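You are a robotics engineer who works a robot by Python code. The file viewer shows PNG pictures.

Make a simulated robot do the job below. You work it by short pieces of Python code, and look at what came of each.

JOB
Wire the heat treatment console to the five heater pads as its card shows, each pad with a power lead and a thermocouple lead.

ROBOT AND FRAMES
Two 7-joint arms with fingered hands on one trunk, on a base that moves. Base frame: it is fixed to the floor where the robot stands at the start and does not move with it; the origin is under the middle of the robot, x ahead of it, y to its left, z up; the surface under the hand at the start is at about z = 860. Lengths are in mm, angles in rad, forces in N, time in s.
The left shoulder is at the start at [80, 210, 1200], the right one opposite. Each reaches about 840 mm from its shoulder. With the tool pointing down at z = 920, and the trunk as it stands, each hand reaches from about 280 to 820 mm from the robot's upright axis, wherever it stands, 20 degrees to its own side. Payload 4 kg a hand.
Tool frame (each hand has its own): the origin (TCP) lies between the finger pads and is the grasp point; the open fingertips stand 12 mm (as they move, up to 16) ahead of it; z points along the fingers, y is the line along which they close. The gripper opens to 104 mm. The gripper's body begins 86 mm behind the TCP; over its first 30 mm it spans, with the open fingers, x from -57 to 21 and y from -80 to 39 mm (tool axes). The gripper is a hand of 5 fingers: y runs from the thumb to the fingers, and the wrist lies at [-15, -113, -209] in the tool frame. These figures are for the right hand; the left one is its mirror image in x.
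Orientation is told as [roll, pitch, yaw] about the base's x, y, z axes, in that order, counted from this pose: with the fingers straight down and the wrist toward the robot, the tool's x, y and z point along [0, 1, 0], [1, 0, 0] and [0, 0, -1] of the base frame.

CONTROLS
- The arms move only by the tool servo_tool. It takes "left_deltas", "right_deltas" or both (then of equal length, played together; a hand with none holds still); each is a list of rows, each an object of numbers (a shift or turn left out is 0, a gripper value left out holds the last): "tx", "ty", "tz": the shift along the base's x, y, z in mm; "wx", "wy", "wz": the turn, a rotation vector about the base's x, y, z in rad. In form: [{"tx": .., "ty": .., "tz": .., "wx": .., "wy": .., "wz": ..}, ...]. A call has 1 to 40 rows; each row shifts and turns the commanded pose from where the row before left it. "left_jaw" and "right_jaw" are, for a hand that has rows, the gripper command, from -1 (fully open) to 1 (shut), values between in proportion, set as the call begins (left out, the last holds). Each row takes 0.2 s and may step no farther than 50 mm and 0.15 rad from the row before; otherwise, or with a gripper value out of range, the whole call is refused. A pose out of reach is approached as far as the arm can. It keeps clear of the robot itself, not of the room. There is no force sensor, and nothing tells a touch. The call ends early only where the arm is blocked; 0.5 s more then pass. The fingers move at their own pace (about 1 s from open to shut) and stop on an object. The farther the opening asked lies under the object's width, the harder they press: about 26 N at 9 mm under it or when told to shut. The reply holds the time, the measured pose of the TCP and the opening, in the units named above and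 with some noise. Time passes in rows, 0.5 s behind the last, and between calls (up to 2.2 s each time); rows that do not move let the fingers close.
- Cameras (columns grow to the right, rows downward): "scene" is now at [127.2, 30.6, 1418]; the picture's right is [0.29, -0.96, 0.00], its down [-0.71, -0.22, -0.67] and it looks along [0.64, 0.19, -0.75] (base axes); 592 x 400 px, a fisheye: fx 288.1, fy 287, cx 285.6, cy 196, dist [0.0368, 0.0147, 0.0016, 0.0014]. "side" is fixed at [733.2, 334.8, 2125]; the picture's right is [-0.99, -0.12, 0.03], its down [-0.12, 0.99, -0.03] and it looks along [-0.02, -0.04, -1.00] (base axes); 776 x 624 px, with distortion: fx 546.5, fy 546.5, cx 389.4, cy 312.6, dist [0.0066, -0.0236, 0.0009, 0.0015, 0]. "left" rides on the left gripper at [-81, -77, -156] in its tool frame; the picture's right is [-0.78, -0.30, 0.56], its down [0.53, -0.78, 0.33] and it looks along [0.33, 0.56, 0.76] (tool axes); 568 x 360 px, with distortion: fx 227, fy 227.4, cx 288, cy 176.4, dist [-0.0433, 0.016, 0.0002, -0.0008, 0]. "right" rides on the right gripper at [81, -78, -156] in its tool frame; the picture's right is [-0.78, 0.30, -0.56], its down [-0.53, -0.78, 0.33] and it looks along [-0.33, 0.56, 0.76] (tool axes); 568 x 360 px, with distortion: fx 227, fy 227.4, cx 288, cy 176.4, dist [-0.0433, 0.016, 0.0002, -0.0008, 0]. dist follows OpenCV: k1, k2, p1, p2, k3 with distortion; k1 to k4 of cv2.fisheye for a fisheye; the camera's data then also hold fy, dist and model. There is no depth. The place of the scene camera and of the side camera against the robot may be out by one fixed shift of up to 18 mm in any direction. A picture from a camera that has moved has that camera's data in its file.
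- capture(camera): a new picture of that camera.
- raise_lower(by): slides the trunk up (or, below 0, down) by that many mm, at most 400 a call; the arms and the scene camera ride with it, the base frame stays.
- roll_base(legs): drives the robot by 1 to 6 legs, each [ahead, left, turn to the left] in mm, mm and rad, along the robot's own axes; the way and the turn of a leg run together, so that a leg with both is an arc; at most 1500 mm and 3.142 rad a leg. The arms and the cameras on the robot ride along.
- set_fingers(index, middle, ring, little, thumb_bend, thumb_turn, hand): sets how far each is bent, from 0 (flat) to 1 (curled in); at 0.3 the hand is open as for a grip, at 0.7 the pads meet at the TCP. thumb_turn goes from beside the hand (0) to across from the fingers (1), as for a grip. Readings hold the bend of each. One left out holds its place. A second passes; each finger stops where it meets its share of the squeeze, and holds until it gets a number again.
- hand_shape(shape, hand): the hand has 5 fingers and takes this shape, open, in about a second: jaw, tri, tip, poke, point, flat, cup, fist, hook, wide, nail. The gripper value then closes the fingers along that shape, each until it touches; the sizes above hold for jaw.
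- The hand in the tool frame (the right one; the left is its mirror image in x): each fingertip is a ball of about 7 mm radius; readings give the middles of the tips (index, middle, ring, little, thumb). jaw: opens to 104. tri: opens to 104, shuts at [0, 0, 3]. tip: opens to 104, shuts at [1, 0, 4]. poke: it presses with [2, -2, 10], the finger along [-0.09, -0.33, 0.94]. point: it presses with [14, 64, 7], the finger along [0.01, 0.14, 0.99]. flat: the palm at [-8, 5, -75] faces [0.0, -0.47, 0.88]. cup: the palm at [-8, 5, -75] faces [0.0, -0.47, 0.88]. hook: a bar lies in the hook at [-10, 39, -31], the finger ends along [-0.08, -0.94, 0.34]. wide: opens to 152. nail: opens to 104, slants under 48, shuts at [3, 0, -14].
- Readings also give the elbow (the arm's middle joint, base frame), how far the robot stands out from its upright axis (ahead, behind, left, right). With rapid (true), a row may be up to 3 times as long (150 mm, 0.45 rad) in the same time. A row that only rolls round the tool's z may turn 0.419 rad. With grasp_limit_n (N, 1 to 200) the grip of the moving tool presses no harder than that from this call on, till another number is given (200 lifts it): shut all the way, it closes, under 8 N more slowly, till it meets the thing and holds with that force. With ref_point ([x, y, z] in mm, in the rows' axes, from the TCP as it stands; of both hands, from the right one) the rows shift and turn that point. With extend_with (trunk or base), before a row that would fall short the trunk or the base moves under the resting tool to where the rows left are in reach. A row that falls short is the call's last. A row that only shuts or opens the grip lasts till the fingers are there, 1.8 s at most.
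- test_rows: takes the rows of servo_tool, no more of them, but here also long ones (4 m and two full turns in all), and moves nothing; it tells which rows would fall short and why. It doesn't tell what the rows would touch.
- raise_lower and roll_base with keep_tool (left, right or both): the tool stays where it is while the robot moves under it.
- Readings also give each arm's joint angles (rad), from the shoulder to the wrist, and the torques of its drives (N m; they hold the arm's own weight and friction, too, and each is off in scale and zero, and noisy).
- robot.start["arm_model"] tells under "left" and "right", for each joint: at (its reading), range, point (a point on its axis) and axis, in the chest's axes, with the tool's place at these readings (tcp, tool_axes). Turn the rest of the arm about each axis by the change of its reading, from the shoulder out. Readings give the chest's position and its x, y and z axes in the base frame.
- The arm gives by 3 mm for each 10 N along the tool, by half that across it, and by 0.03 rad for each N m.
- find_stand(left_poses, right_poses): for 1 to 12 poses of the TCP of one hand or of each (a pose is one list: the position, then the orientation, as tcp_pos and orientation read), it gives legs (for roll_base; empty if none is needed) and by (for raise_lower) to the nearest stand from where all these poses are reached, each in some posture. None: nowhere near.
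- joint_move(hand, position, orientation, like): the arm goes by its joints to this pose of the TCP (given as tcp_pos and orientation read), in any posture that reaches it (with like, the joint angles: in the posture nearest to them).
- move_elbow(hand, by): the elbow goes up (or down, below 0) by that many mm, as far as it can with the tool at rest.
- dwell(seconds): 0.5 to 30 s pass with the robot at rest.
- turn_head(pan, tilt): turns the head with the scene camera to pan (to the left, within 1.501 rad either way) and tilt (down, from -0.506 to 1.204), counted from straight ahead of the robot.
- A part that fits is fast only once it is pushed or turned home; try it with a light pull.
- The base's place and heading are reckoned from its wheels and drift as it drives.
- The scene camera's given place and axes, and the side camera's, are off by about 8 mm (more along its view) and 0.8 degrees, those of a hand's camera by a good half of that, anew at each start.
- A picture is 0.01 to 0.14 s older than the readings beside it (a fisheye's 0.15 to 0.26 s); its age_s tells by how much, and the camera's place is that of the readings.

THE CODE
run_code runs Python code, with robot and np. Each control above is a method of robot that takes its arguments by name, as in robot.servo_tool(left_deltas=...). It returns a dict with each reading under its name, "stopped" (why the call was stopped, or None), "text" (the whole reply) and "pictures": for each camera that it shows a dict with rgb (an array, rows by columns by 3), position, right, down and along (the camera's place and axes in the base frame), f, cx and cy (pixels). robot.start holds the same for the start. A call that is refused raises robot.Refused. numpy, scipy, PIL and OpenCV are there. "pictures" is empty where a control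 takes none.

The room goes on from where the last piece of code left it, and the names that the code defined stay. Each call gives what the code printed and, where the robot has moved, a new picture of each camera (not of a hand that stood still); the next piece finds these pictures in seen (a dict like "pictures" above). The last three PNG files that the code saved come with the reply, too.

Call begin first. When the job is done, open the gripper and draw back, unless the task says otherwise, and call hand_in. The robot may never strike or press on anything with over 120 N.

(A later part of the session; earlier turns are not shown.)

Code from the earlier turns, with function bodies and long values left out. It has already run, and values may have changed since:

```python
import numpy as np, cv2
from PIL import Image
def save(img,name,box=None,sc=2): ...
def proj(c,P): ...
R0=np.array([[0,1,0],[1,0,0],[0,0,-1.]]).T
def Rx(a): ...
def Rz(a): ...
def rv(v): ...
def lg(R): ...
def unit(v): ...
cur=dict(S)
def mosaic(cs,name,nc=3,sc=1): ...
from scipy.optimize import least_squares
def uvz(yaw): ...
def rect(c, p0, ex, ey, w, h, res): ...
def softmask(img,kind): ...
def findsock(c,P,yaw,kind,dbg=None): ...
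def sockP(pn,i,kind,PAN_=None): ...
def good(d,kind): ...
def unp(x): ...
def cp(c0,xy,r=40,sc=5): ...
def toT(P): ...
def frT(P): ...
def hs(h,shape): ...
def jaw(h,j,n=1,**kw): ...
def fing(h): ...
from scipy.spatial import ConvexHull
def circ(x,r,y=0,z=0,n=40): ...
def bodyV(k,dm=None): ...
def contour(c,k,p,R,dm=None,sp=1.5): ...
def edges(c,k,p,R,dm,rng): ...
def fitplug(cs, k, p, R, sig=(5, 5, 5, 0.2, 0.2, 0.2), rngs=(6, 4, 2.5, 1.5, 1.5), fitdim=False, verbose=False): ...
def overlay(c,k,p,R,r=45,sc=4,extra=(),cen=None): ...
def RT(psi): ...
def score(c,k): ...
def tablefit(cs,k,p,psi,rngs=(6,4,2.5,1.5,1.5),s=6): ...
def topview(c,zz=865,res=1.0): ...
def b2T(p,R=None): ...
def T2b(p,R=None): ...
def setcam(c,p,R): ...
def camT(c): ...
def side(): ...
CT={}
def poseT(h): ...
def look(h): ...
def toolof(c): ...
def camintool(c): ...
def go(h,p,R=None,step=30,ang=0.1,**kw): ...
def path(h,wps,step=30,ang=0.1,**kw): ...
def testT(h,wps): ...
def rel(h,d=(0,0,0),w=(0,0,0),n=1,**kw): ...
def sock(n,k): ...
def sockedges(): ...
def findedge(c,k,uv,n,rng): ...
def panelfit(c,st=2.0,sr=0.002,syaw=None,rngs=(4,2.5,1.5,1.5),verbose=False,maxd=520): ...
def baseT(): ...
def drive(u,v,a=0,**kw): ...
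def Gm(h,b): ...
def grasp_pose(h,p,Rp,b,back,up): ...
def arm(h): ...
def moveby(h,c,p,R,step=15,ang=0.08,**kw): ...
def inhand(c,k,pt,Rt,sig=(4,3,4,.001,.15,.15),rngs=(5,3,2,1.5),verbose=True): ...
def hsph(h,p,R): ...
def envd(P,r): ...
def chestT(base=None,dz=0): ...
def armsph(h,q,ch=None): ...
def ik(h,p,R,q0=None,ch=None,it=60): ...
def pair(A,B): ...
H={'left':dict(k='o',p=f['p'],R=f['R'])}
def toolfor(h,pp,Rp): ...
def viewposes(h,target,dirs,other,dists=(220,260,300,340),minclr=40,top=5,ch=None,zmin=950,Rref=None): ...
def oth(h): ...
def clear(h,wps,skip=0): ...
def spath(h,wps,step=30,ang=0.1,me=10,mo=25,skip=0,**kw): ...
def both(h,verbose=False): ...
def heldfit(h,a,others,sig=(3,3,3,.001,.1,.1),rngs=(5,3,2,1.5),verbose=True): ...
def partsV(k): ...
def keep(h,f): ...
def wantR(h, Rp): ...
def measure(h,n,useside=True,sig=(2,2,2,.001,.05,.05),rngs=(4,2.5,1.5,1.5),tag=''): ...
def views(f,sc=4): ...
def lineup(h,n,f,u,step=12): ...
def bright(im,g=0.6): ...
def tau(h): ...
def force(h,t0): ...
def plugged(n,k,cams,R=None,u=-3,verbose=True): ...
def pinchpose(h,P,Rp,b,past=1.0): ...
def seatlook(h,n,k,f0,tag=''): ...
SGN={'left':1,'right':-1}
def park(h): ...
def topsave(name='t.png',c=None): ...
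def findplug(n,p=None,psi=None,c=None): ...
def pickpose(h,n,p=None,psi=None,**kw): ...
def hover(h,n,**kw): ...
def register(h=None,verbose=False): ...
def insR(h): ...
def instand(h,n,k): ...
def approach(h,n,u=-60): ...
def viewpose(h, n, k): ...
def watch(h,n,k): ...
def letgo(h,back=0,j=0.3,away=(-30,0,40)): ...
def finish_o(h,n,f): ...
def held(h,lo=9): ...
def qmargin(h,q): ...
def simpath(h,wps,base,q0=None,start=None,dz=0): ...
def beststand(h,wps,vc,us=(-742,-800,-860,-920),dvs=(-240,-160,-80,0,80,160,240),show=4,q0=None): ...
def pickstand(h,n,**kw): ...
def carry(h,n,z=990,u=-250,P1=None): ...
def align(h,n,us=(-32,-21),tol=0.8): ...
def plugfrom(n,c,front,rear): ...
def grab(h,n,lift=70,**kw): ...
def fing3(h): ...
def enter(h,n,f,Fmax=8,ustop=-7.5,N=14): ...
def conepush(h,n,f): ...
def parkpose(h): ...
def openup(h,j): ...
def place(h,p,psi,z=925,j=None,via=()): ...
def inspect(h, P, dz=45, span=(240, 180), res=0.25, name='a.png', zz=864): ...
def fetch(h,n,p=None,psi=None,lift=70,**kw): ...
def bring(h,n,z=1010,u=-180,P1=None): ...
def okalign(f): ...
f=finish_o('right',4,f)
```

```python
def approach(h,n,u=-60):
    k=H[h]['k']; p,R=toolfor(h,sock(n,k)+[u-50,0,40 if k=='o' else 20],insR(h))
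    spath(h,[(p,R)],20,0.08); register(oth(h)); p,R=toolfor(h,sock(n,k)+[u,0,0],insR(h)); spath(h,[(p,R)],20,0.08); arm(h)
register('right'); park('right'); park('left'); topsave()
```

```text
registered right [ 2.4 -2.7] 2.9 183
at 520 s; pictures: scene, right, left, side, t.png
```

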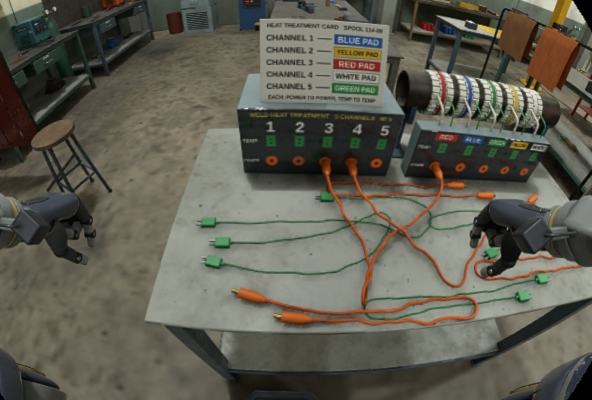

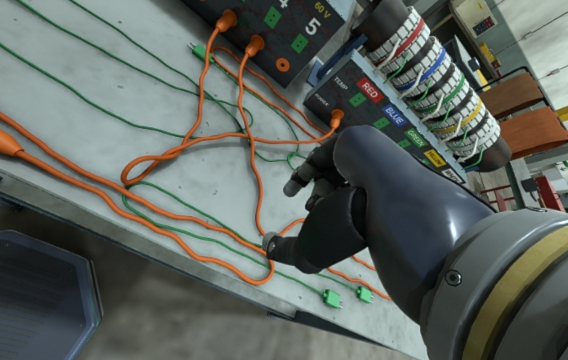

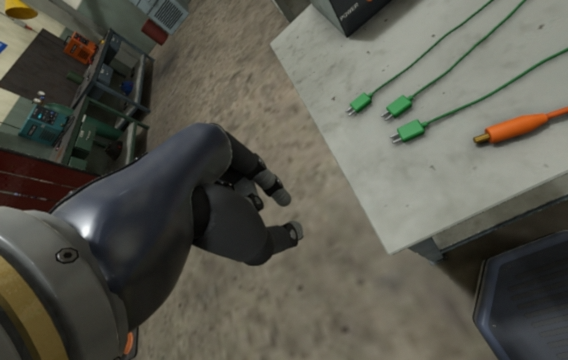

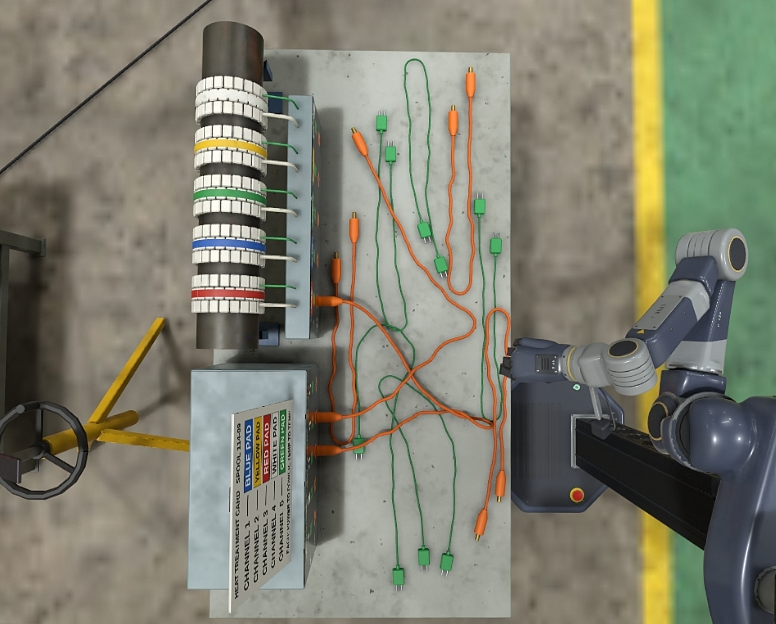

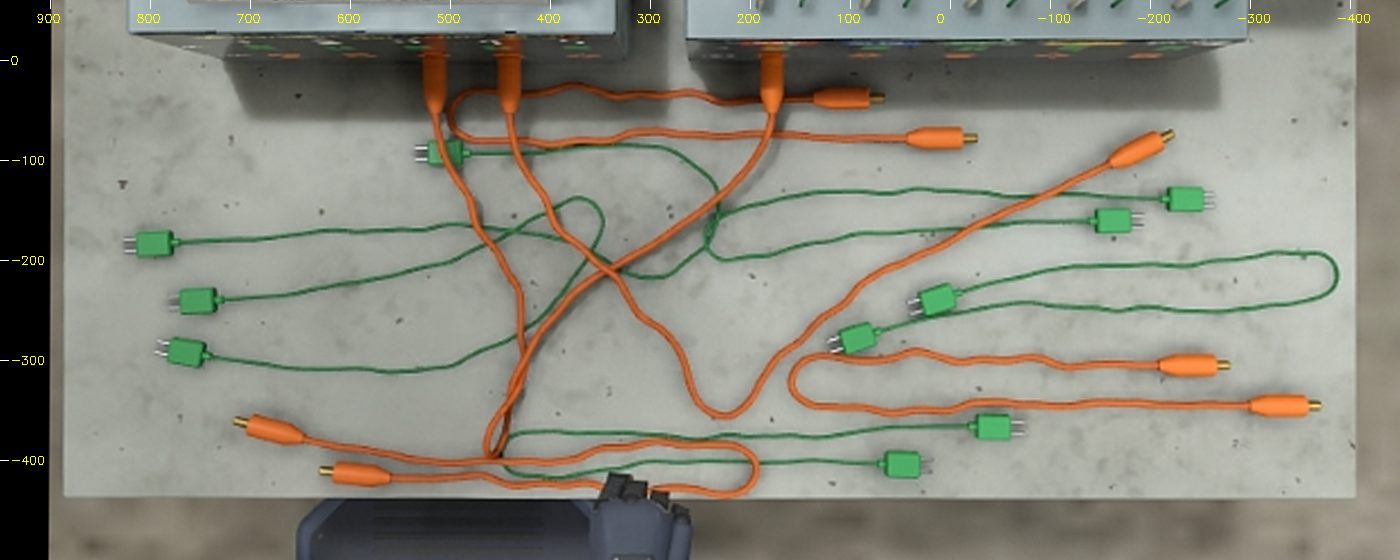

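```python
fetch('right','o2a',(-79,-212),-60)
f=bring('right','white',z=960,u=-130); okalign(f); f=finish_o('right','white',f)
```

```text
o2a at [ -80.6 -206.7  871. ] psi -64 [(42, 43)] 0.04
  stand -742 54 margin 0.62 [ 0.67  1.34 -1.74  1.3   0.7  -0.86  0.39]
  stand -800 54 margin 0.60 [ 0.5   1.35 -1.69  0.98  0.84 -0.77  0.21]
base (array([-746.532,   53.477]), np.float64(-0.009043527127404444))
registered right [4.  4.3] 3.8 113
right q [0.693, 1.401, -1.66, 1.36, 0.771, -0.942, 0.316] elbow [-455. -359. 1150.] wrist [-234. -159. 1117.] tcp [ -92.  -182.4  922.8]
  own view [ -77.8 -207.   871. ] -64.5 [(86, 90)] 0.11
  own view [ -78.3 -206.7  871. ] -64.6 [(91, 95)] 0.22
  tcp off [-0.2  1.3  2.3] in hand [-24.2   0.   19. ]
   tri 17.3 [8.6, 14.4, 4.1] [-7.7, 13.8, 3.7] [0.1, -17.5, 3.6]
   tri 16.5 [9.7, 14.9, 3.9] [-9.1, 13.7, 3.8] [0.1, -17.5, 3.6]
tri 17.0 [0.64, 0.65, 1.0, 1.0, 0.62, 1.0] [[7.6, 15.0, 3.6], [-9.1, 13.7, 3.8], [-24.8, -4.2, -66.1], [-37.0, -4.3, -70.0], [-1.6, -16.9, 2.2]]
base (array([-741.374,   -4.649]), np.float64(-0.01222770661135486))
registered left [-2.7 -0.3] 4.0 253
tri 16.9 [0.64, 0.66, 1.0, 1.0, 0.62, 1.0] [[9.1, 13.7, 4.1], [-9.1, 13.7, 3.8], [-24.8, -4.2, -66.1], [-37.0, -4.3, -70.0], [-0.2, -17.8, 2.4]]
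registered right [ 1.4 -0.3] 0.5 192
right q [0.682, 1.295, -1.452, 1.049, 1.841, -0.944, -1.567] elbow [-453. -416. 1115.] wrist [-179. -296. 1108.] tcp [ -92.4 -180.2  915.4]
 face [-62.8  -3.3  -3.7] tip [-47.9  -4.1  -5.6] ang [-0.   7.3 -3. ] in hand [-21.9  -3.1  21. ] [-0.821 -0.044  0.569] tcp [ -91.8 -180.   914.7] [(58, 92), (36, 92), (14, 44)] 0.17 w 17.5
 face [-32.3  -0.3   0.1] tip [-17.3  -0.5   0.2] ang [-0.  -0.6 -0.9] in hand [-21.9  -3.8  20.7] [-0.829 -0.053  0.557] tcp [ -62.2 -177.7  914.4] [(57, 93), (42, 101), (17, 44)] 0.16 w 17.9
 face [-20.9   1.1  -1. ] tip [-5.9  1.1 -1.1] ang [-0.   0.4  0. ] in hand [-21.6  -3.7  20.9] [-0.825 -0.054  0.563] tcp [ -50.7 -176.8  914. ] [(58, 93), (42, 104), (15, 44)] 0.18 w 17.9
 face [-20.9   0.2  -0.3] tip [-5.9  0.2 -0.4] ang [-0.   0.5  0.1] in hand [-21.4  -3.1  21.3] [-0.823 -0.052  0.566] tcp [ -50.7 -178.3  915.1] [(58, 93), (41, 104), (15, 44)] 0.21 w 17.3
 face [-13.3   0.7   0.3] tip [1.7 1.2 0.3] ang [0.  0.  1.7] in hand [-21.7  -2.5  21.5] [-0.829 -0.024  0.559] tcp [ -43.4 -178.4  915.7] [(56, 92), (37, 107), (14, 44)] 0.19 w 15.9
  F [-1.1 -1.2  2. ]
 face [-11.    1.1   0.7] tip [4.  1.1 0.5] ang [-0.   0.7  0. ] in hand [-20.2  -3.   21.2] [-0.822 -0.055  0.567] tcp [ -39.7 -177.5  916.8] [(55, 93), (33, 108), (10, 44)] 0.17 w 14.9
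  F [ 4.6 -1.4  1.2]
 face [-7.6  1.9  0.2] tip [ 7.4  2.1 -0.3] ang [-0.   1.9  0.8] in hand [-19.6  -2.6  21.2] [-0.811 -0.042  0.583] tcp [ -35.7 -177.1  916.6] [(55, 92), (22, 109), (10, 44)] 0.18 w 15.2
  F [ 5.5 -1.   1.6]
 face [-6.4  1.3  0.4] tip [8.6 1.5 0.1] ang [0.  1.2 0.7] in hand [-19.7  -2.8  20.6] [-0.819 -0.045  0.572] tcp [ -34.3 -177.5  916.4] [(55, 93), (22, 110), (10, 44)] 0.19 w 15.2
  F [ 8.6 -1.8  1.4]
let go face [-5.3  0.4 -0. ] axis [-1.9 -0.1] tcp [ -72.9 -177.6  958.1] [(50, 77), (92, 110), (40, 44)] 0.15 w 35.6
 face [-5.5  0.2 -0.2] axis [-2.7  0.2] tcp [ -54.8 -176.8  910.1] [(23, 79), (82, 110), (33, 44)] 0.10 w 10.4
  F [18.5  0.8  2.2]
 face [-4.8  0.  -0.3] axis [-3.   1.4] tcp [ -53.  -176.4  909.6] [(23, 80), (76, 110), (31, 44)] 0.12 w 10.5
  F [28.4  1.3 -0.5]
 face [-0.3  0.  -0.3] axis [-2.1  0.8] tcp [ -49.4 -177.1  910.2] [(22, 79), (74, 112), (30, 44)] 0.11 w 10.4
  F [26.5  1.1  0.9]
  pull -4.2 N
free face [ 0.2 -0.3 -0.5] axis [-2.1 -0.5] tcp [ -84.5 -178.9  949.7] [(41, 66), (89, 112), (37, 44)] 0.10 w 35.9
{(3, 'o'): 'o4', ('red', 'o'): 'o4b', (4, 'o'): 'o2b', ('white', 'o'): 'o2a'}
at 576 s; pictures: scene, right, left, side, a.png
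```

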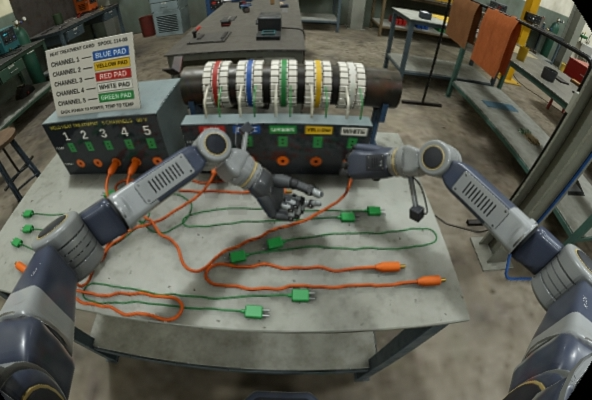

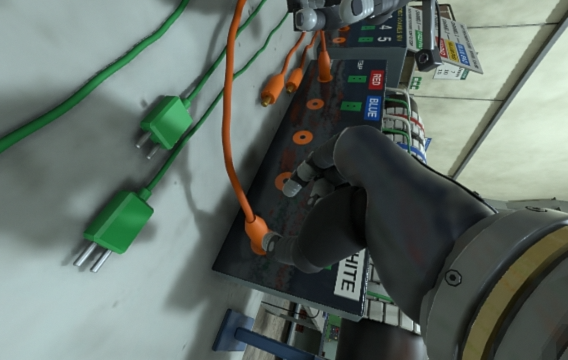

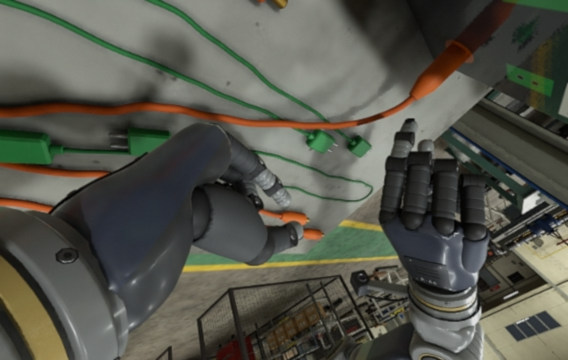

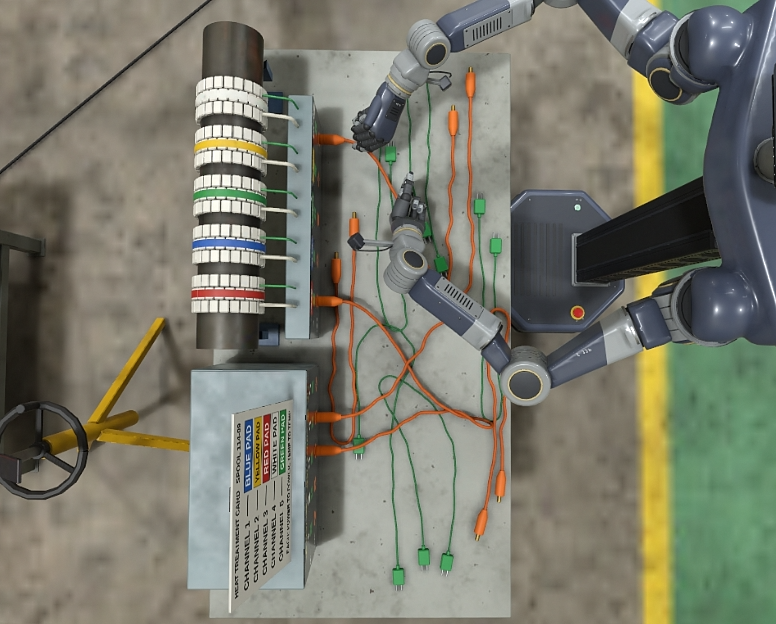

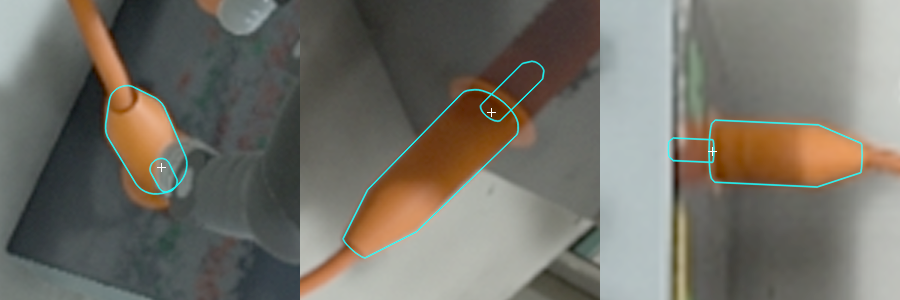

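```python
fetch('right','o3a')
f=bring('right',5,z=985,u=-120); okalign(f); f=finish_o('right',5,f)
```

```text
o3a at [-78.6 -10.2 871. ] psi -90 [(41, 43)] 0.02
  stand -742 310 margin 0.50 [ 0.52  1.46 -1.92  1.09  0.79 -1.    0.8 ]
  stand -742 230 margin 0.48 [ 0.33  1.49 -1.96  1.05  0.84 -1.08  0.92]
base (array([-751.693,  318.15 ]), np.float64(0.0022487442110704497))
registered right [ 0.5 -3. ] 2.3 264
right q [0.599, 1.496, -1.772, 1.173, 0.789, -1.105, 0.698] elbow [-432.  -78. 1179.] wrist [-198.   98. 1114.] tcp [-80.7  18.8 921.2]
  own view [-78.7 -10.8 871. ] -89.8 [(85, 89)] 0.05
  own view [-79.4  -9.8 871. ] -89.8 [(89, 95)] 0.22
  tcp off [0.4 0.6 1.6] in hand [-24.   -0.1  18. ]
   tri 15.3 [8.4, 15.5, 5.2] [-9.3, 15.4, 4.4] [0.3, -15.6, 2.9]
   tri 15.1 [8.5, 15.3, 4.8] [-8.7, 14.1, 2.5] [0.8, -16.0, 3.1]
tri 13.8 [0.62, 0.65, 1.0, 1.0, 0.65, 1.0] [[8.9, 15.8, 3.7], [-8.4, 14.2, 3.5], [-24.4, -4.3, -64.9], [-36.7, -4.8, -69.9], [0.8, -16.0, 3.1]]
base (array([-742.838,  534.802]), np.float64(0.002554920933330193))
registered right [ 2.4 -1.7] -1.4 251
tri 13.2 [0.62, 0.64, 1.0, 1.0, 0.65, 1.0] [[9.7, 16.0, 4.7], [-9.6, 14.2, 4.9], [-24.4, -4.3, -64.9], [-36.7, -4.8, -69.9], [0.8, -14.5, 3.7]]
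registered left [-0.6  2.1] 1.1 198
right q [0.714, 1.304, -1.478, 1.082, 1.864, -0.93, -1.562] elbow [-449.  122. 1118.] wrist [-176.  246. 1107.] tcp [-89.3 364.  915.2]
 face [-67.1   0.7 -18.6] tip [-54.3  -1.1 -26.1] ang [-0.  30.3 -7.3] in hand [-8.3  1.  30.4] [-0.53  -0.121  0.839] tcp [-88.5 362.1 914.2] [(52, 85), (34, 88), (9, 41)] 0.27 w 14.5
Traceback (most recent call last):
  File "code62", line 3, in <module>
    f=bring('right',5,z=985,u=-120); okalign(f); f=finish_o('right',5,f)
  File "code58", line 7, in bring
    carry(h,n,z,u,P1); watch(oth(h),n,H[h]['k']); approach(h,n); return align(h,n)
                                                                        ~~~~~^^^^^
  File "code47", line 16, in align
    if np.hypot(*f['e'][1:])>14 or f['med']>0.35 or f['n'][1][0]<15: mosaic([bright(i) for i in views(f)],'a.png',3); raise RuntimeError('fit doubtful')
                                                                                                                      ^^^^^^^^^^^^^^^^^^^^^^^^^^^^^^^^^^
RuntimeError: fit doubtful
at 615 s; pictures: scene, right, left, side, a.png
```

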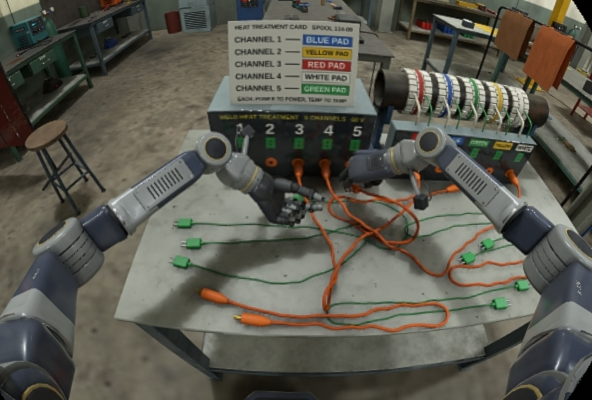

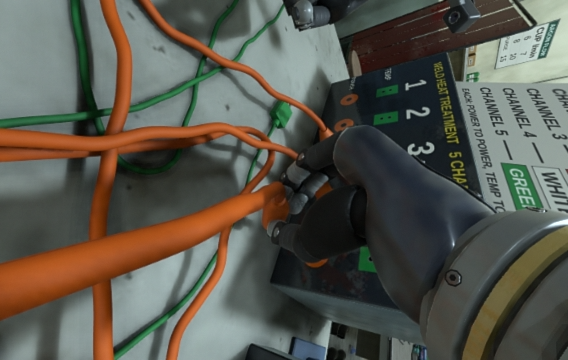

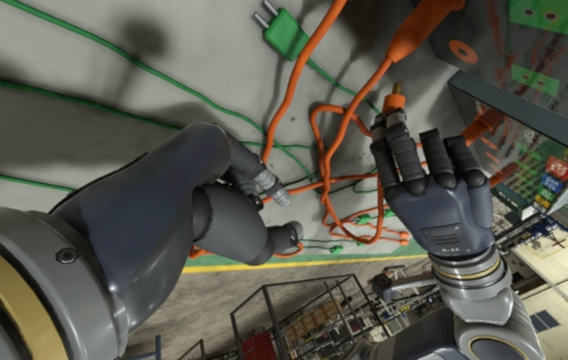

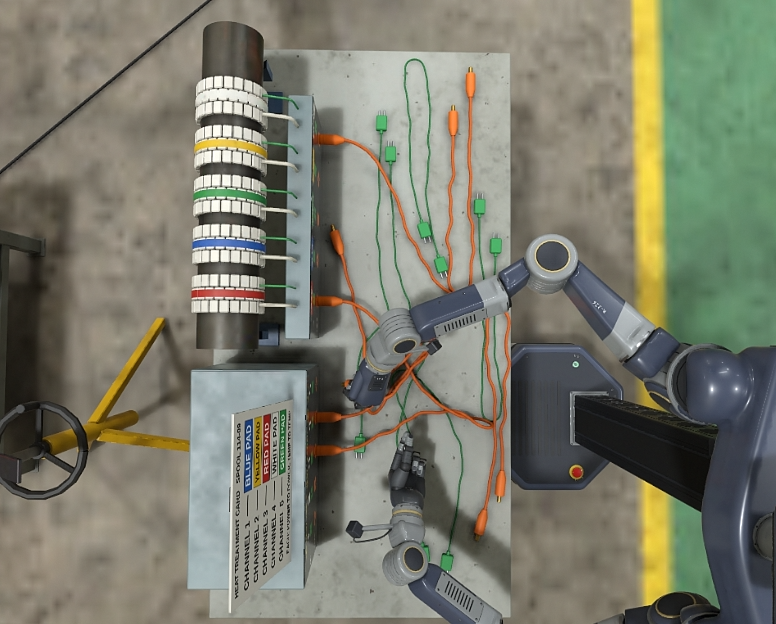

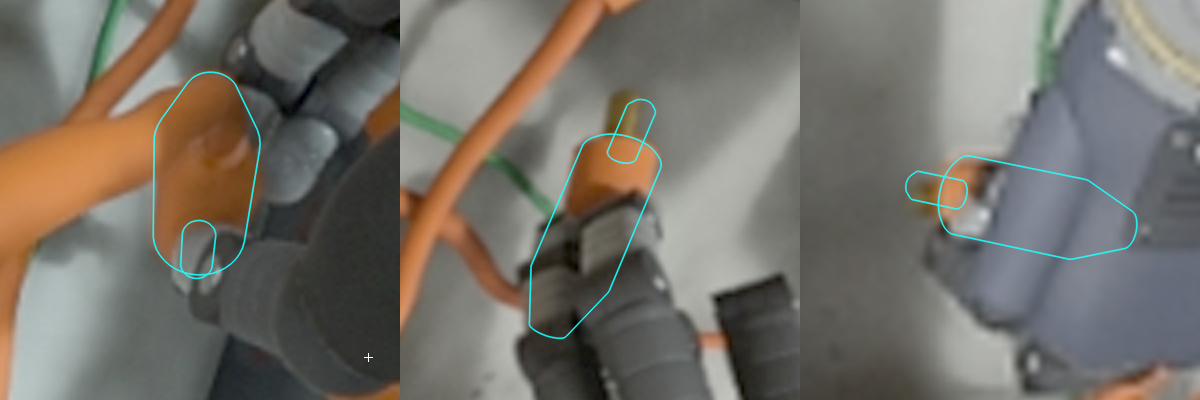

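```python
h='right'; fing3(h)
a,b=both(h); s_=side(); tp,tR=toolof(a)
best=None
for bb in (55,65,75):
  for yy in (-0.15,0,0.15):
    Rt=Gm(h,np.radians(bb))@Rz(yy); pt=np.array([0,0,5.])+Rt[:,0]*28
    f=fitplug([a,b],'o',tp+tR@pt,tR@Rt,(4,4,4,.001,.15,.15),rngs=(6,4,2.5,1.5,1.5))
    sc=sum(n[0] for n in f['n'])*(1-f['med'])
    if best is None or sc>best[0]: best=(sc,f)
f=best[1]; f['pt']=tR.T@(f['p']-tp); f['Rt']=tR.T@f['R']; print(f['p'],f['R'][:,0],f['pt'],f['Rt'][:,0],f['n'],f['med'])
f['cams']=[a,b,s_]; f['k']='o'; f['sock']=sock(5,'o')
sc_=robot.capture(camera='scene')['pictures']['scene']
mosaic([bright(i) for i in views(f)],'a.png',3); save(bright(sc_['rgb'],0.8),'b.png',(300,130,480,280),5)
```

```text
tri 14.5 [8.8, 15.5, 3.6] [-9.3, 12.3, 3.3] [-0.8, -14.6, 3.3]
[-67.238 363.344 891.073] [ 0.855 -0.119 -0.505] [-8.258  1.175 30.387] [-0.53  -0.118  0.84 ] [(53, 85), (33, 88)] 0.2754519952629215
at 615 s; pictures: a.png, b.png
```

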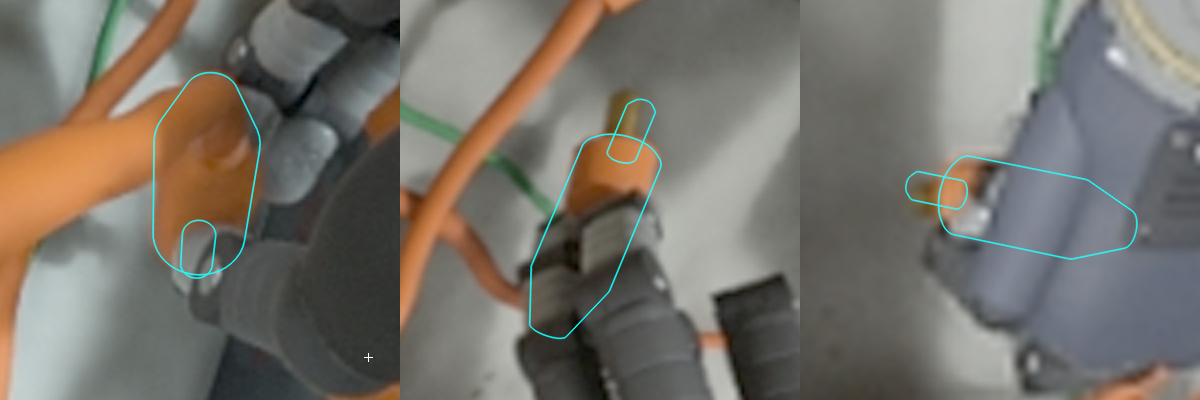

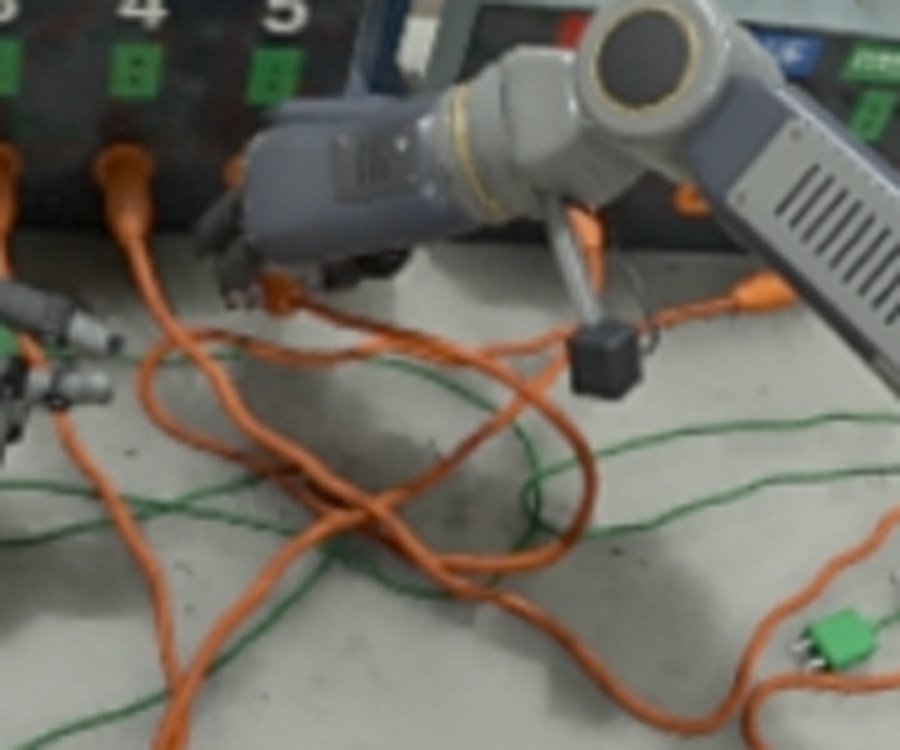

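```python
def score(c,k):
    if 'sc'+k not in c:
        f=c['rgb'].astype(np.float32)
        c['sc'+k]=(f[...,0]-f[...,1]*1.15)*1.3 if k=='o' else (f[...,1]-0.5*(f[...,0]+f[...,2]) if k=='g' else (0.5*(f[...,0]+f[...,1])-f[...,2])*1.3)
    return c['sc'+k]
def pinedges(c,p,R,rng):
    # silhouette lines of the brass pin, where it is clear of the body and of the panel
    ax=R[:,0]; xs=np.arange(2,13.1,1.2); C=p+xs[:,None]*ax; s_=unit(np.cross(ax,p-c['position']))
    hull=proj(c,p+bodyV('o')@R.T); hull=hull[ConvexHull(hull).vertices].astype(np.float32)
    X=[];Nn=[];E=[]
    for sg in(-1,1):
        P=C+sg*4.0*s_; uv=proj(c,P); n=proj(c,P+sg*s_)-uv; tg=proj(c,P+ax)-uv; nn=np.c_[tg[:,1],-tg[:,0]]; nn/=np.linalg.norm(nn,axis=1)[:,None]; nn*=np.sign((nn*n).sum(1))[:,None]
        ok,e=findedge(c,'y',uv,nn,min(rng,4))
        ok&=np.array([cv2.pointPolygonTest(hull,(float(a),float(b)),True)<-2 for a,b in uv])&(C[:,0]<-9)
        X+=list((P[ok]-p)@R);Nn+=list(nn[ok]);E+=list(e[ok])
    return np.array(X).reshape(-1,3),np.array(Nn).reshape(-1,2),np.array(E).reshape(-1,2)
def fitplug(cs,k,p,R,sig=(5,5,5,.2,.2,.2),rngs=(6,4,2.5,1.5,1.5),fitdim=False,verbose=False):
    p0,R0_=np.array(p,float),R.copy(); sig=np.array(sig,float); x=np.zeros(6); ctr=np.array([-25 if k=='o' else -16,0,0.]); V=bodyV(k)
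    def un(x):
        R=R0_@rv(x[3:6]*sig[3:]); return p0+R0_@(ctr+x[:3]*sig[:3])-R@ctr,R
    for rng in rngs:
        p,R=un(x); Es=[];cnt=[]
        for c in cs:
            a,b,t,n,E,tot=edges(c,k,p,R,None,rng); X=V[a]*(1-t[:,None])+V[b]*t[:,None]; cnt.append((len(a),tot))
            if k=='o' and len(cs)>1:
                X2,n2,E2=pinedges(c,p,R,rng); X=np.vstack([X,X2]);n=np.vstack([n,n2]);E=np.vstack([E,E2])
            Es.append((X,n,E))
        s0=max(0.5,rng/4)
        def f(x):
            p,R=un(x); r=[]
            for c,(X,n,E) in zip(cs,Es):
                if len(X)==0: continue
                e=((proj(c,p+X@R.T)-E)*n).sum(1); r.append(np.sign(e)*s0*np.sqrt(np.log1p((e/s0)**2))/0.6)
            return np.concatenate(r+[x])
        s=least_squares(f,x,method='lm'); x=s.x
    p,R=un(x); sd=np.sqrt(np.diag(np.linalg.inv(s.jac.T@s.jac)))*sig
    fit=dict(p=p,R=R,sd=sd,n=cnt,med=np.median(np.abs(s.fun[:-6]))*0.6 if len(s.fun)>6 else 9)
    if verbose: print('fit',fit['n'],'med %.2f'%fit['med'],'sd',sd,'shift',x*sig)
    return fit
keep(h,f); f=measure(h,5,sig=(3,3,3,.001,.12,.12),rngs=(6,4,3,2.5,1.5,1.5)); keep(h,f); V1=views(f,3)
rel(h,[0,0,15],n=2,grasp_limit_n=16)
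def tilt(h,f,frac,P):
    keep(h,f); Rw=wantR(h,f['R']); Rp=rv(lg(Rw@f['R'].T)*frac)@f['R']; p,R=toolfor(h,P,Rp); return p,R
p,R=tilt(h,f,0.5,sock(5,'o')+[-55,0,5]); R_=Rx(-0.2)@R; p=sock(5,'o')+[-55,0,5]-R_@H[h]['p']
spath(h,[(p,R_)],10,0.05); fing3(h)
f=measure(h,5,sig=(3,3,3,.001,.12,.12),rngs=(6,4,3,2.5,1.5,1.5)); keep(h,f)
mosaic([bright(i) for i in V1+views(f,3)],'a.png',3)
```

```text
face [-67.5   1.6 -18.8] tip [-54.7   0.1 -26.5] ang [ 0. 31. -6.] in hand [-8.   2.  30.5] [-0.521 -0.099  0.848] tcp [-88.6 362.  914.3] [(51, 84), (33, 88), (9, 41)] 0.35 w 14.5
   tri 12.9 [8.9, 15.0, 3.4] [-9.3, 12.3, 3.3] [0.6, -14.0, 3.0]
 face [-54.5  -0.7   2.4] tip [-40.4  -2.3  -2.6] ang [ 0.  19.3 -6.4] in hand [-6.2  1.7 31.8] [-0.452 -0.089  0.887] tcp [-80.5 362.6 931.4] [(53, 82), (38, 96), (34, 44)] 0.39 w 12.9
at 618 s; pictures: scene, right, side, a.png
```

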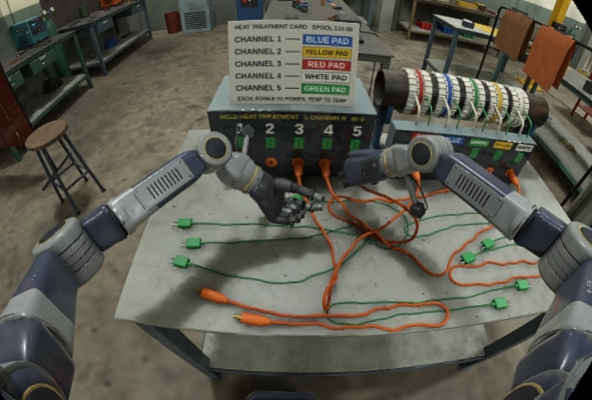

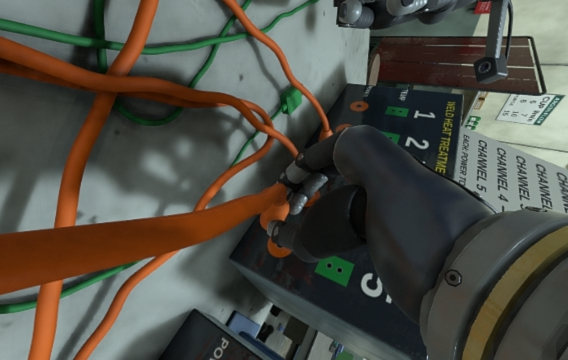

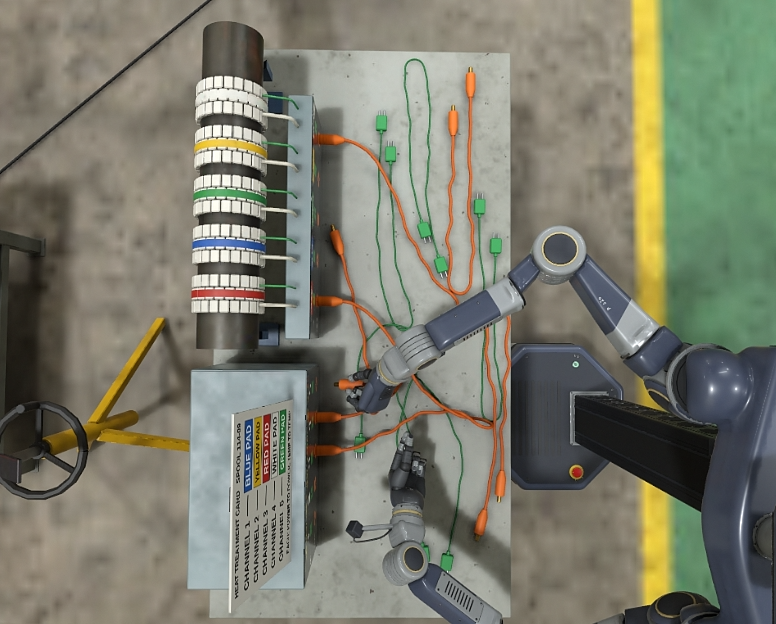

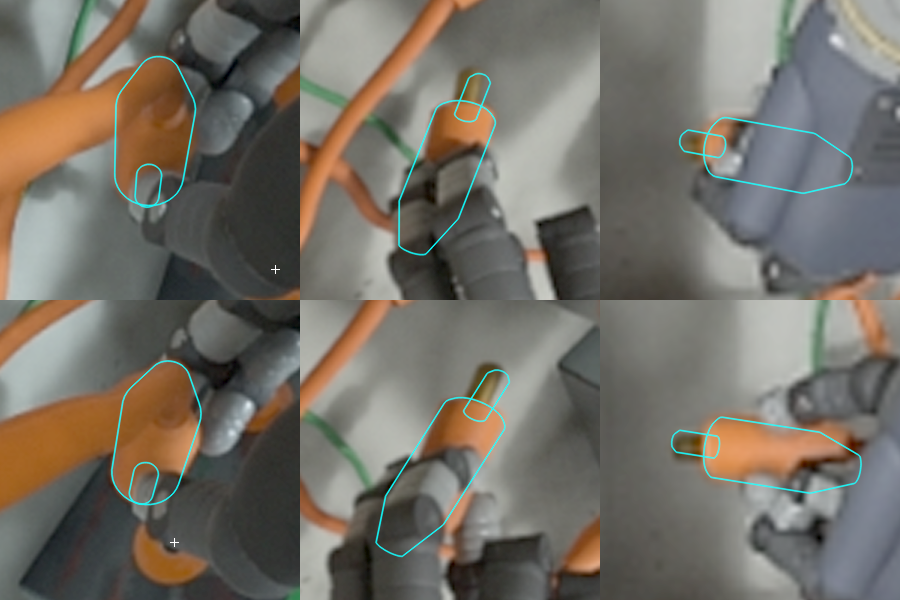

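```python
OWN=[True]
def heldfit(h,a,others,sig=(3,3,3,.001,.1,.1),rngs=(5,3,2,1.5),verbose=True):
    tp,tR=toolof(a); k=H[h]['k']
    if k=='g' and sig[3]<0.01: sig=tuple(sig[:3])+(sig[4],)+tuple(sig[4:])
    f=fitplug(([a] if OWN[0] else [])+others,k,tp+tR@H[h]['p'],tR@H[h]['R'],sig,rngs=rngs,verbose=verbose)
    if not OWN[0]: f['n']=[(0,0)]+f['n']
    f['pt']=tR.T@(f['p']-tp); f['Rt']=tR.T@f['R']; return f
OWN[0]=False
f=measure(h,5,sig=(3,3,3,.001,.15,.15),rngs=(6,4,3,2.5,1.5,1.5)); keep(h,f); V1=views(f,3)
p,R=tilt(h,f,1.0,sock(5,'o')+[-45,0,0]); R_=Rx(-0.25)@R; p=sock(5,'o')+[-45,0,0]-R_@H[h]['p']
print(clear(h,[(p,R_)]),(p+R_@CT[h][0]).round())
spath(h,[(p,R_)],10,0.05); fing3(h)
f=measure(h,5,sig=(3,3,3,.001,.12,.12),rngs=(6,4,3,2.5,1.5,1.5)); keep(h,f)
mosaic([bright(i) for i in V1+views(f,3)],'a.png',3)
```

```text
face [-53.9  -0.4   1. ] tip [-40.3   0.5  -5.3] ang [-0.  24.8  3.4] in hand [-5.6  2.2 33.1] [-0.397  0.091  0.913] tcp [-80.4 362.6 931.4] [(0, 0), (48, 96), (43, 43)] 0.13 w 12.9
(np.float64(35.16540802488885), np.float64(41.46569501586042)) [-260.  304.  936.]
   tri 11.6 [8.9, 15.0, 3.4] [-9.3, 12.3, 3.3] [-2.0, -13.7, 2.8]
 face [-44.1  -2.4  -1.3] tip [-29.2  -2.6  -2. ] ang [ 0.   2.4 -0.7] in hand [-5.5  2.7 33.6] [-0.353  0.098  0.93 ] tcp [-77.3 363.8 915.7] [(0, 0), (78, 97), (37, 44)] 0.10 w 11.6
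at 620 s; pictures: scene, right, side, a.png
```

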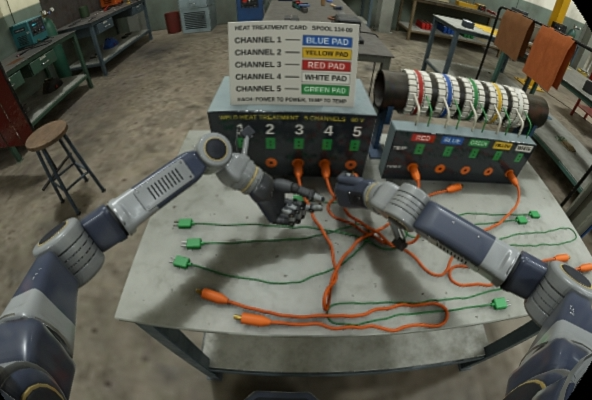

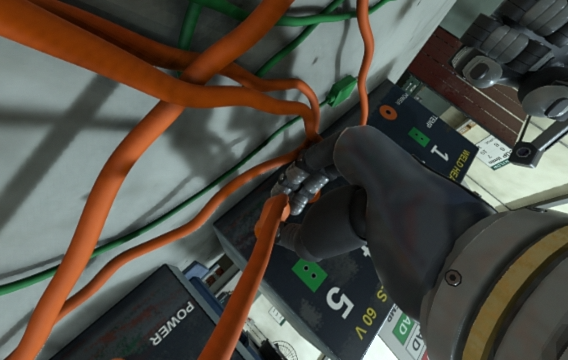

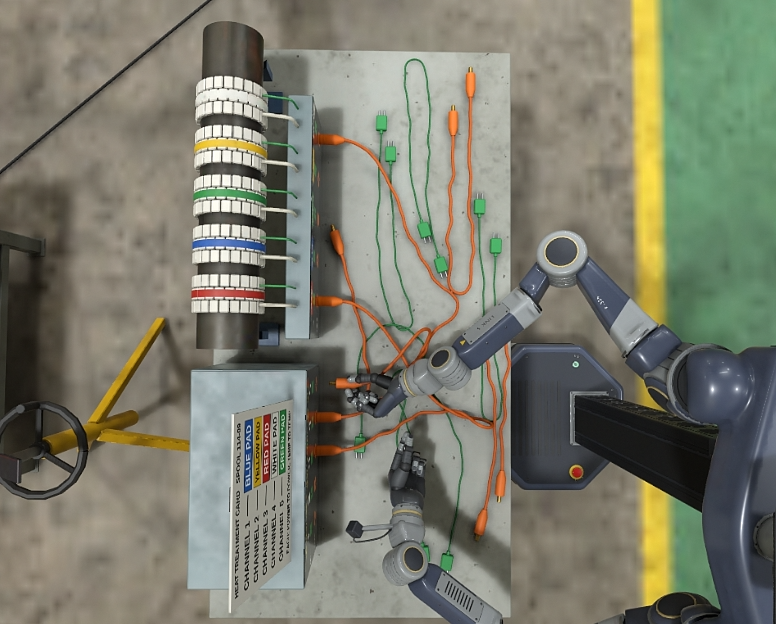

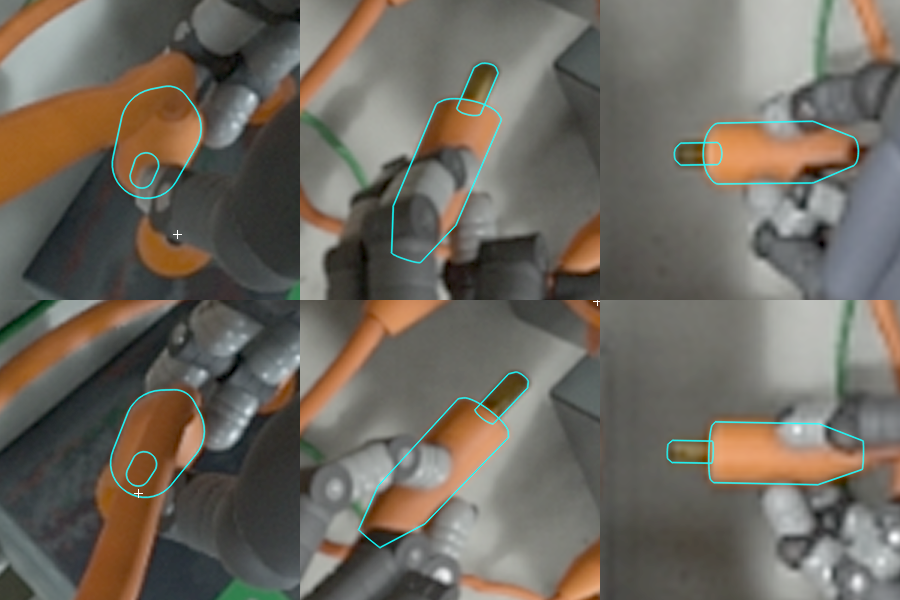

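```python
lineup(h,5,f,-21); f=measure(h,5); keep(h,f)
if np.hypot(*f['tip'][1:])>0.9: rel(h,[0,-0.85*f['tip'][1],-0.85*f['tip'][2]]); f=measure(h,5); keep(h,f)
okalign(f); f=enter(h,5,f,N=16); mosaic([bright(i) for i in views(f,3)],'a.png',3)
```

```text
face [-21.3   0.3   0.1] tip [-6.3  0.4  0.2] ang [ 0.  -0.2  0.1] in hand [-5.6  2.9 33.6] [-0.358  0.099  0.928] tcp [-54.9 366.  915.8] [(0, 0), (78, 105), (37, 44)] 0.12 w 11.6
 face [-16.    1.3  -1.9] tip [-1.1  1.1 -2.4] ang [-0.   1.8 -0.9] in hand [-3.5  3.2 33.2] [-0.322  0.097  0.942] tcp [-48.5 367.3 915.6] [(0, 0), (65, 106), (36, 44)] 0.13 w 11.6
  F [ 5.8 -0.2 -0.6]
 face [-16.1   1.6  -2.1] tip [-1.1  1.1 -2.7] ang [ 0.   2.5 -2. ] in hand [-2.7  3.  32.8] [-0.306  0.083  0.948] tcp [-47.8 367.9 916. ] [(0, 0), (65, 106), (36, 44)] 0.16 w 10.9
  F [14.2  0.3 -1.8]
at 624 s; pictures: scene, right, side, a.png
```

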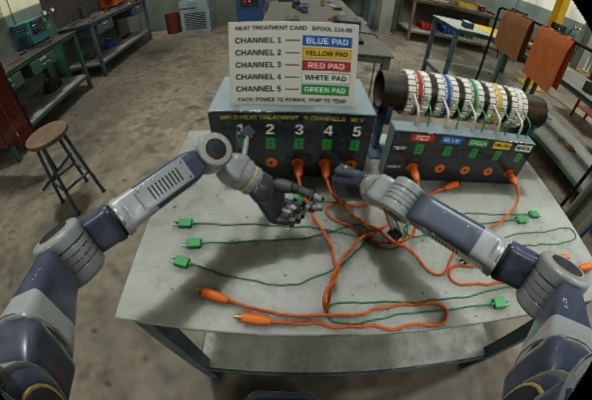

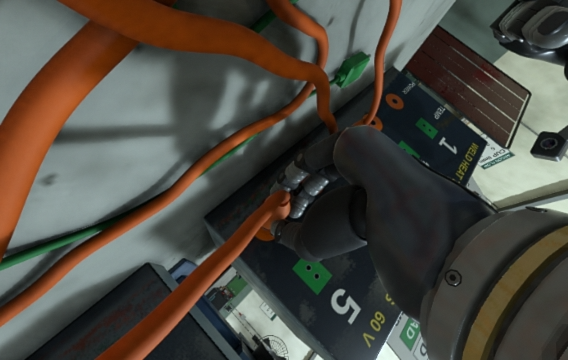

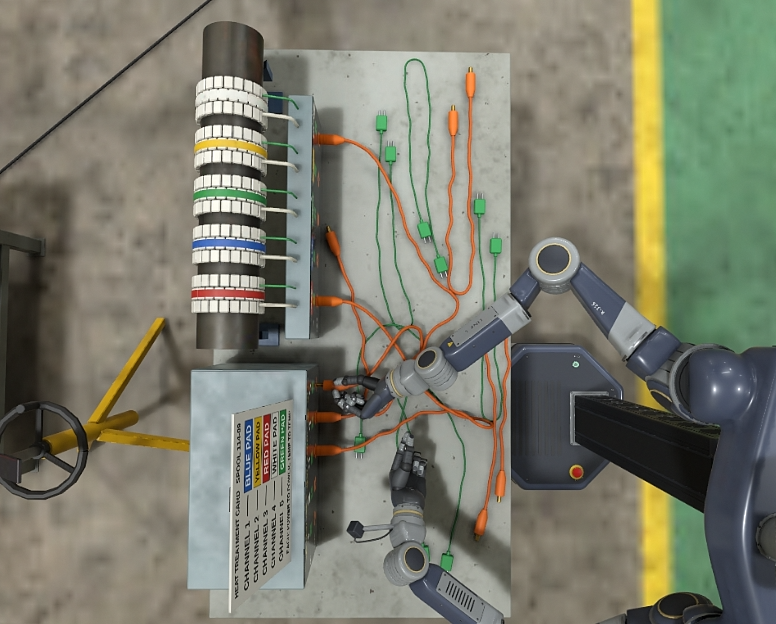

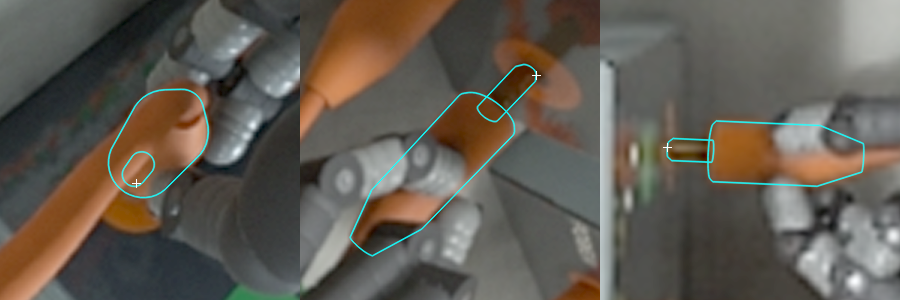

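```python
def retry_enter(h,n,f,back,tries=3,N=14):
    for t in range(tries):
        rel(h,[-back,0,0],n=2); held(h,7); f=measure(h,n); keep(h,f)
        for i in range(2):
            if np.hypot(*f['tip'][1:])<0.7: break
            rel(h,[0,-0.9*f['tip'][1],-0.9*f['tip'][2]]); f=measure(h,n); keep(h,f)
        t0=tau(h); st=-f['e'][0]-12.5; rel(h,[st,0,0],n=3); f=measure(h,n,sig=(3,1.5,1.5,.001,.04,.04)); keep(h,f); F=force(h,t0); print('  F',F.round(1))
        if f['e'][0]>-14.3: break
        back=st-1
    else: return f
    for st in (5,4,3):
        rel(h,[st,0,0],n=3); held(h,7); f=measure(h,n,sig=(3,1.5,1.5,.001,.04,.04)); keep(h,f); F=force(h,t0); print('  F',F.round(1))
        if F[0]>9 or f['e'][0]>-7.5: break
    f['F']=F; f['t0']=t0; return f
f=retry_enter(h,5,f,11); mosaic([bright(i) for i in views(f,3)],'a.png',3)
```

```text
face [-19.4  -0.1  -5.4] tip [-4.5 -1.2 -7.1] ang [-0.   6.3 -4. ] in hand [-0.3  3.2 34.3] [-0.231  0.082  0.969] tcp [-51.7 367.4 915.1] [(0, 0), (64, 104), (36, 44)] 0.15 w 10.7
 face [-20.3   0.6   0.6] tip [-5.5 -0.5 -1.2] ang [-0.  7. -4.] in hand [-0.1  3.2 33.8] [-0.221  0.085  0.972] tcp [-52.2 368.  921.2] [(0, 0), (67, 105), (36, 44)] 0.14 w 10.7
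 face [-20.    0.7   2.3] tip [-5.1 -0.3  0.6] ang [-0.   6.7 -3.8] in hand [-0.3  3.2 34.1] [-0.227  0.087  0.97 ] tcp [-52.1 368.2 922.8] [(0, 0), (67, 106), (36, 44)] 0.15 w 10.7
 face [-13.2   0.3   1.6] tip [ 1.6 -0.7 -0.5] ang [-0.   7.9 -3.7] in hand [ 0.1  3.5 34. ] [-0.211  0.097  0.973] tcp [-45.1 367.6 922.6] [(0, 0), (56, 108), (35, 44)] 0.16 w 10.7
  F [ 0.9 -0.3  1. ]
 face [-11.9   0.6   1.6] tip [ 2.9 -0.8 -0.6] ang [-0.   8.6 -5.4] in hand [ 0.9  3.1 33.7] [-0.19   0.073  0.979] tcp [-43.2 368.4 923.1] [(0, 0), (57, 109), (35, 44)] 0.14 w 10.0
  F [ 9.4  0.6 -1.2]
at 628 s; pictures: scene, right, side, a.png
```

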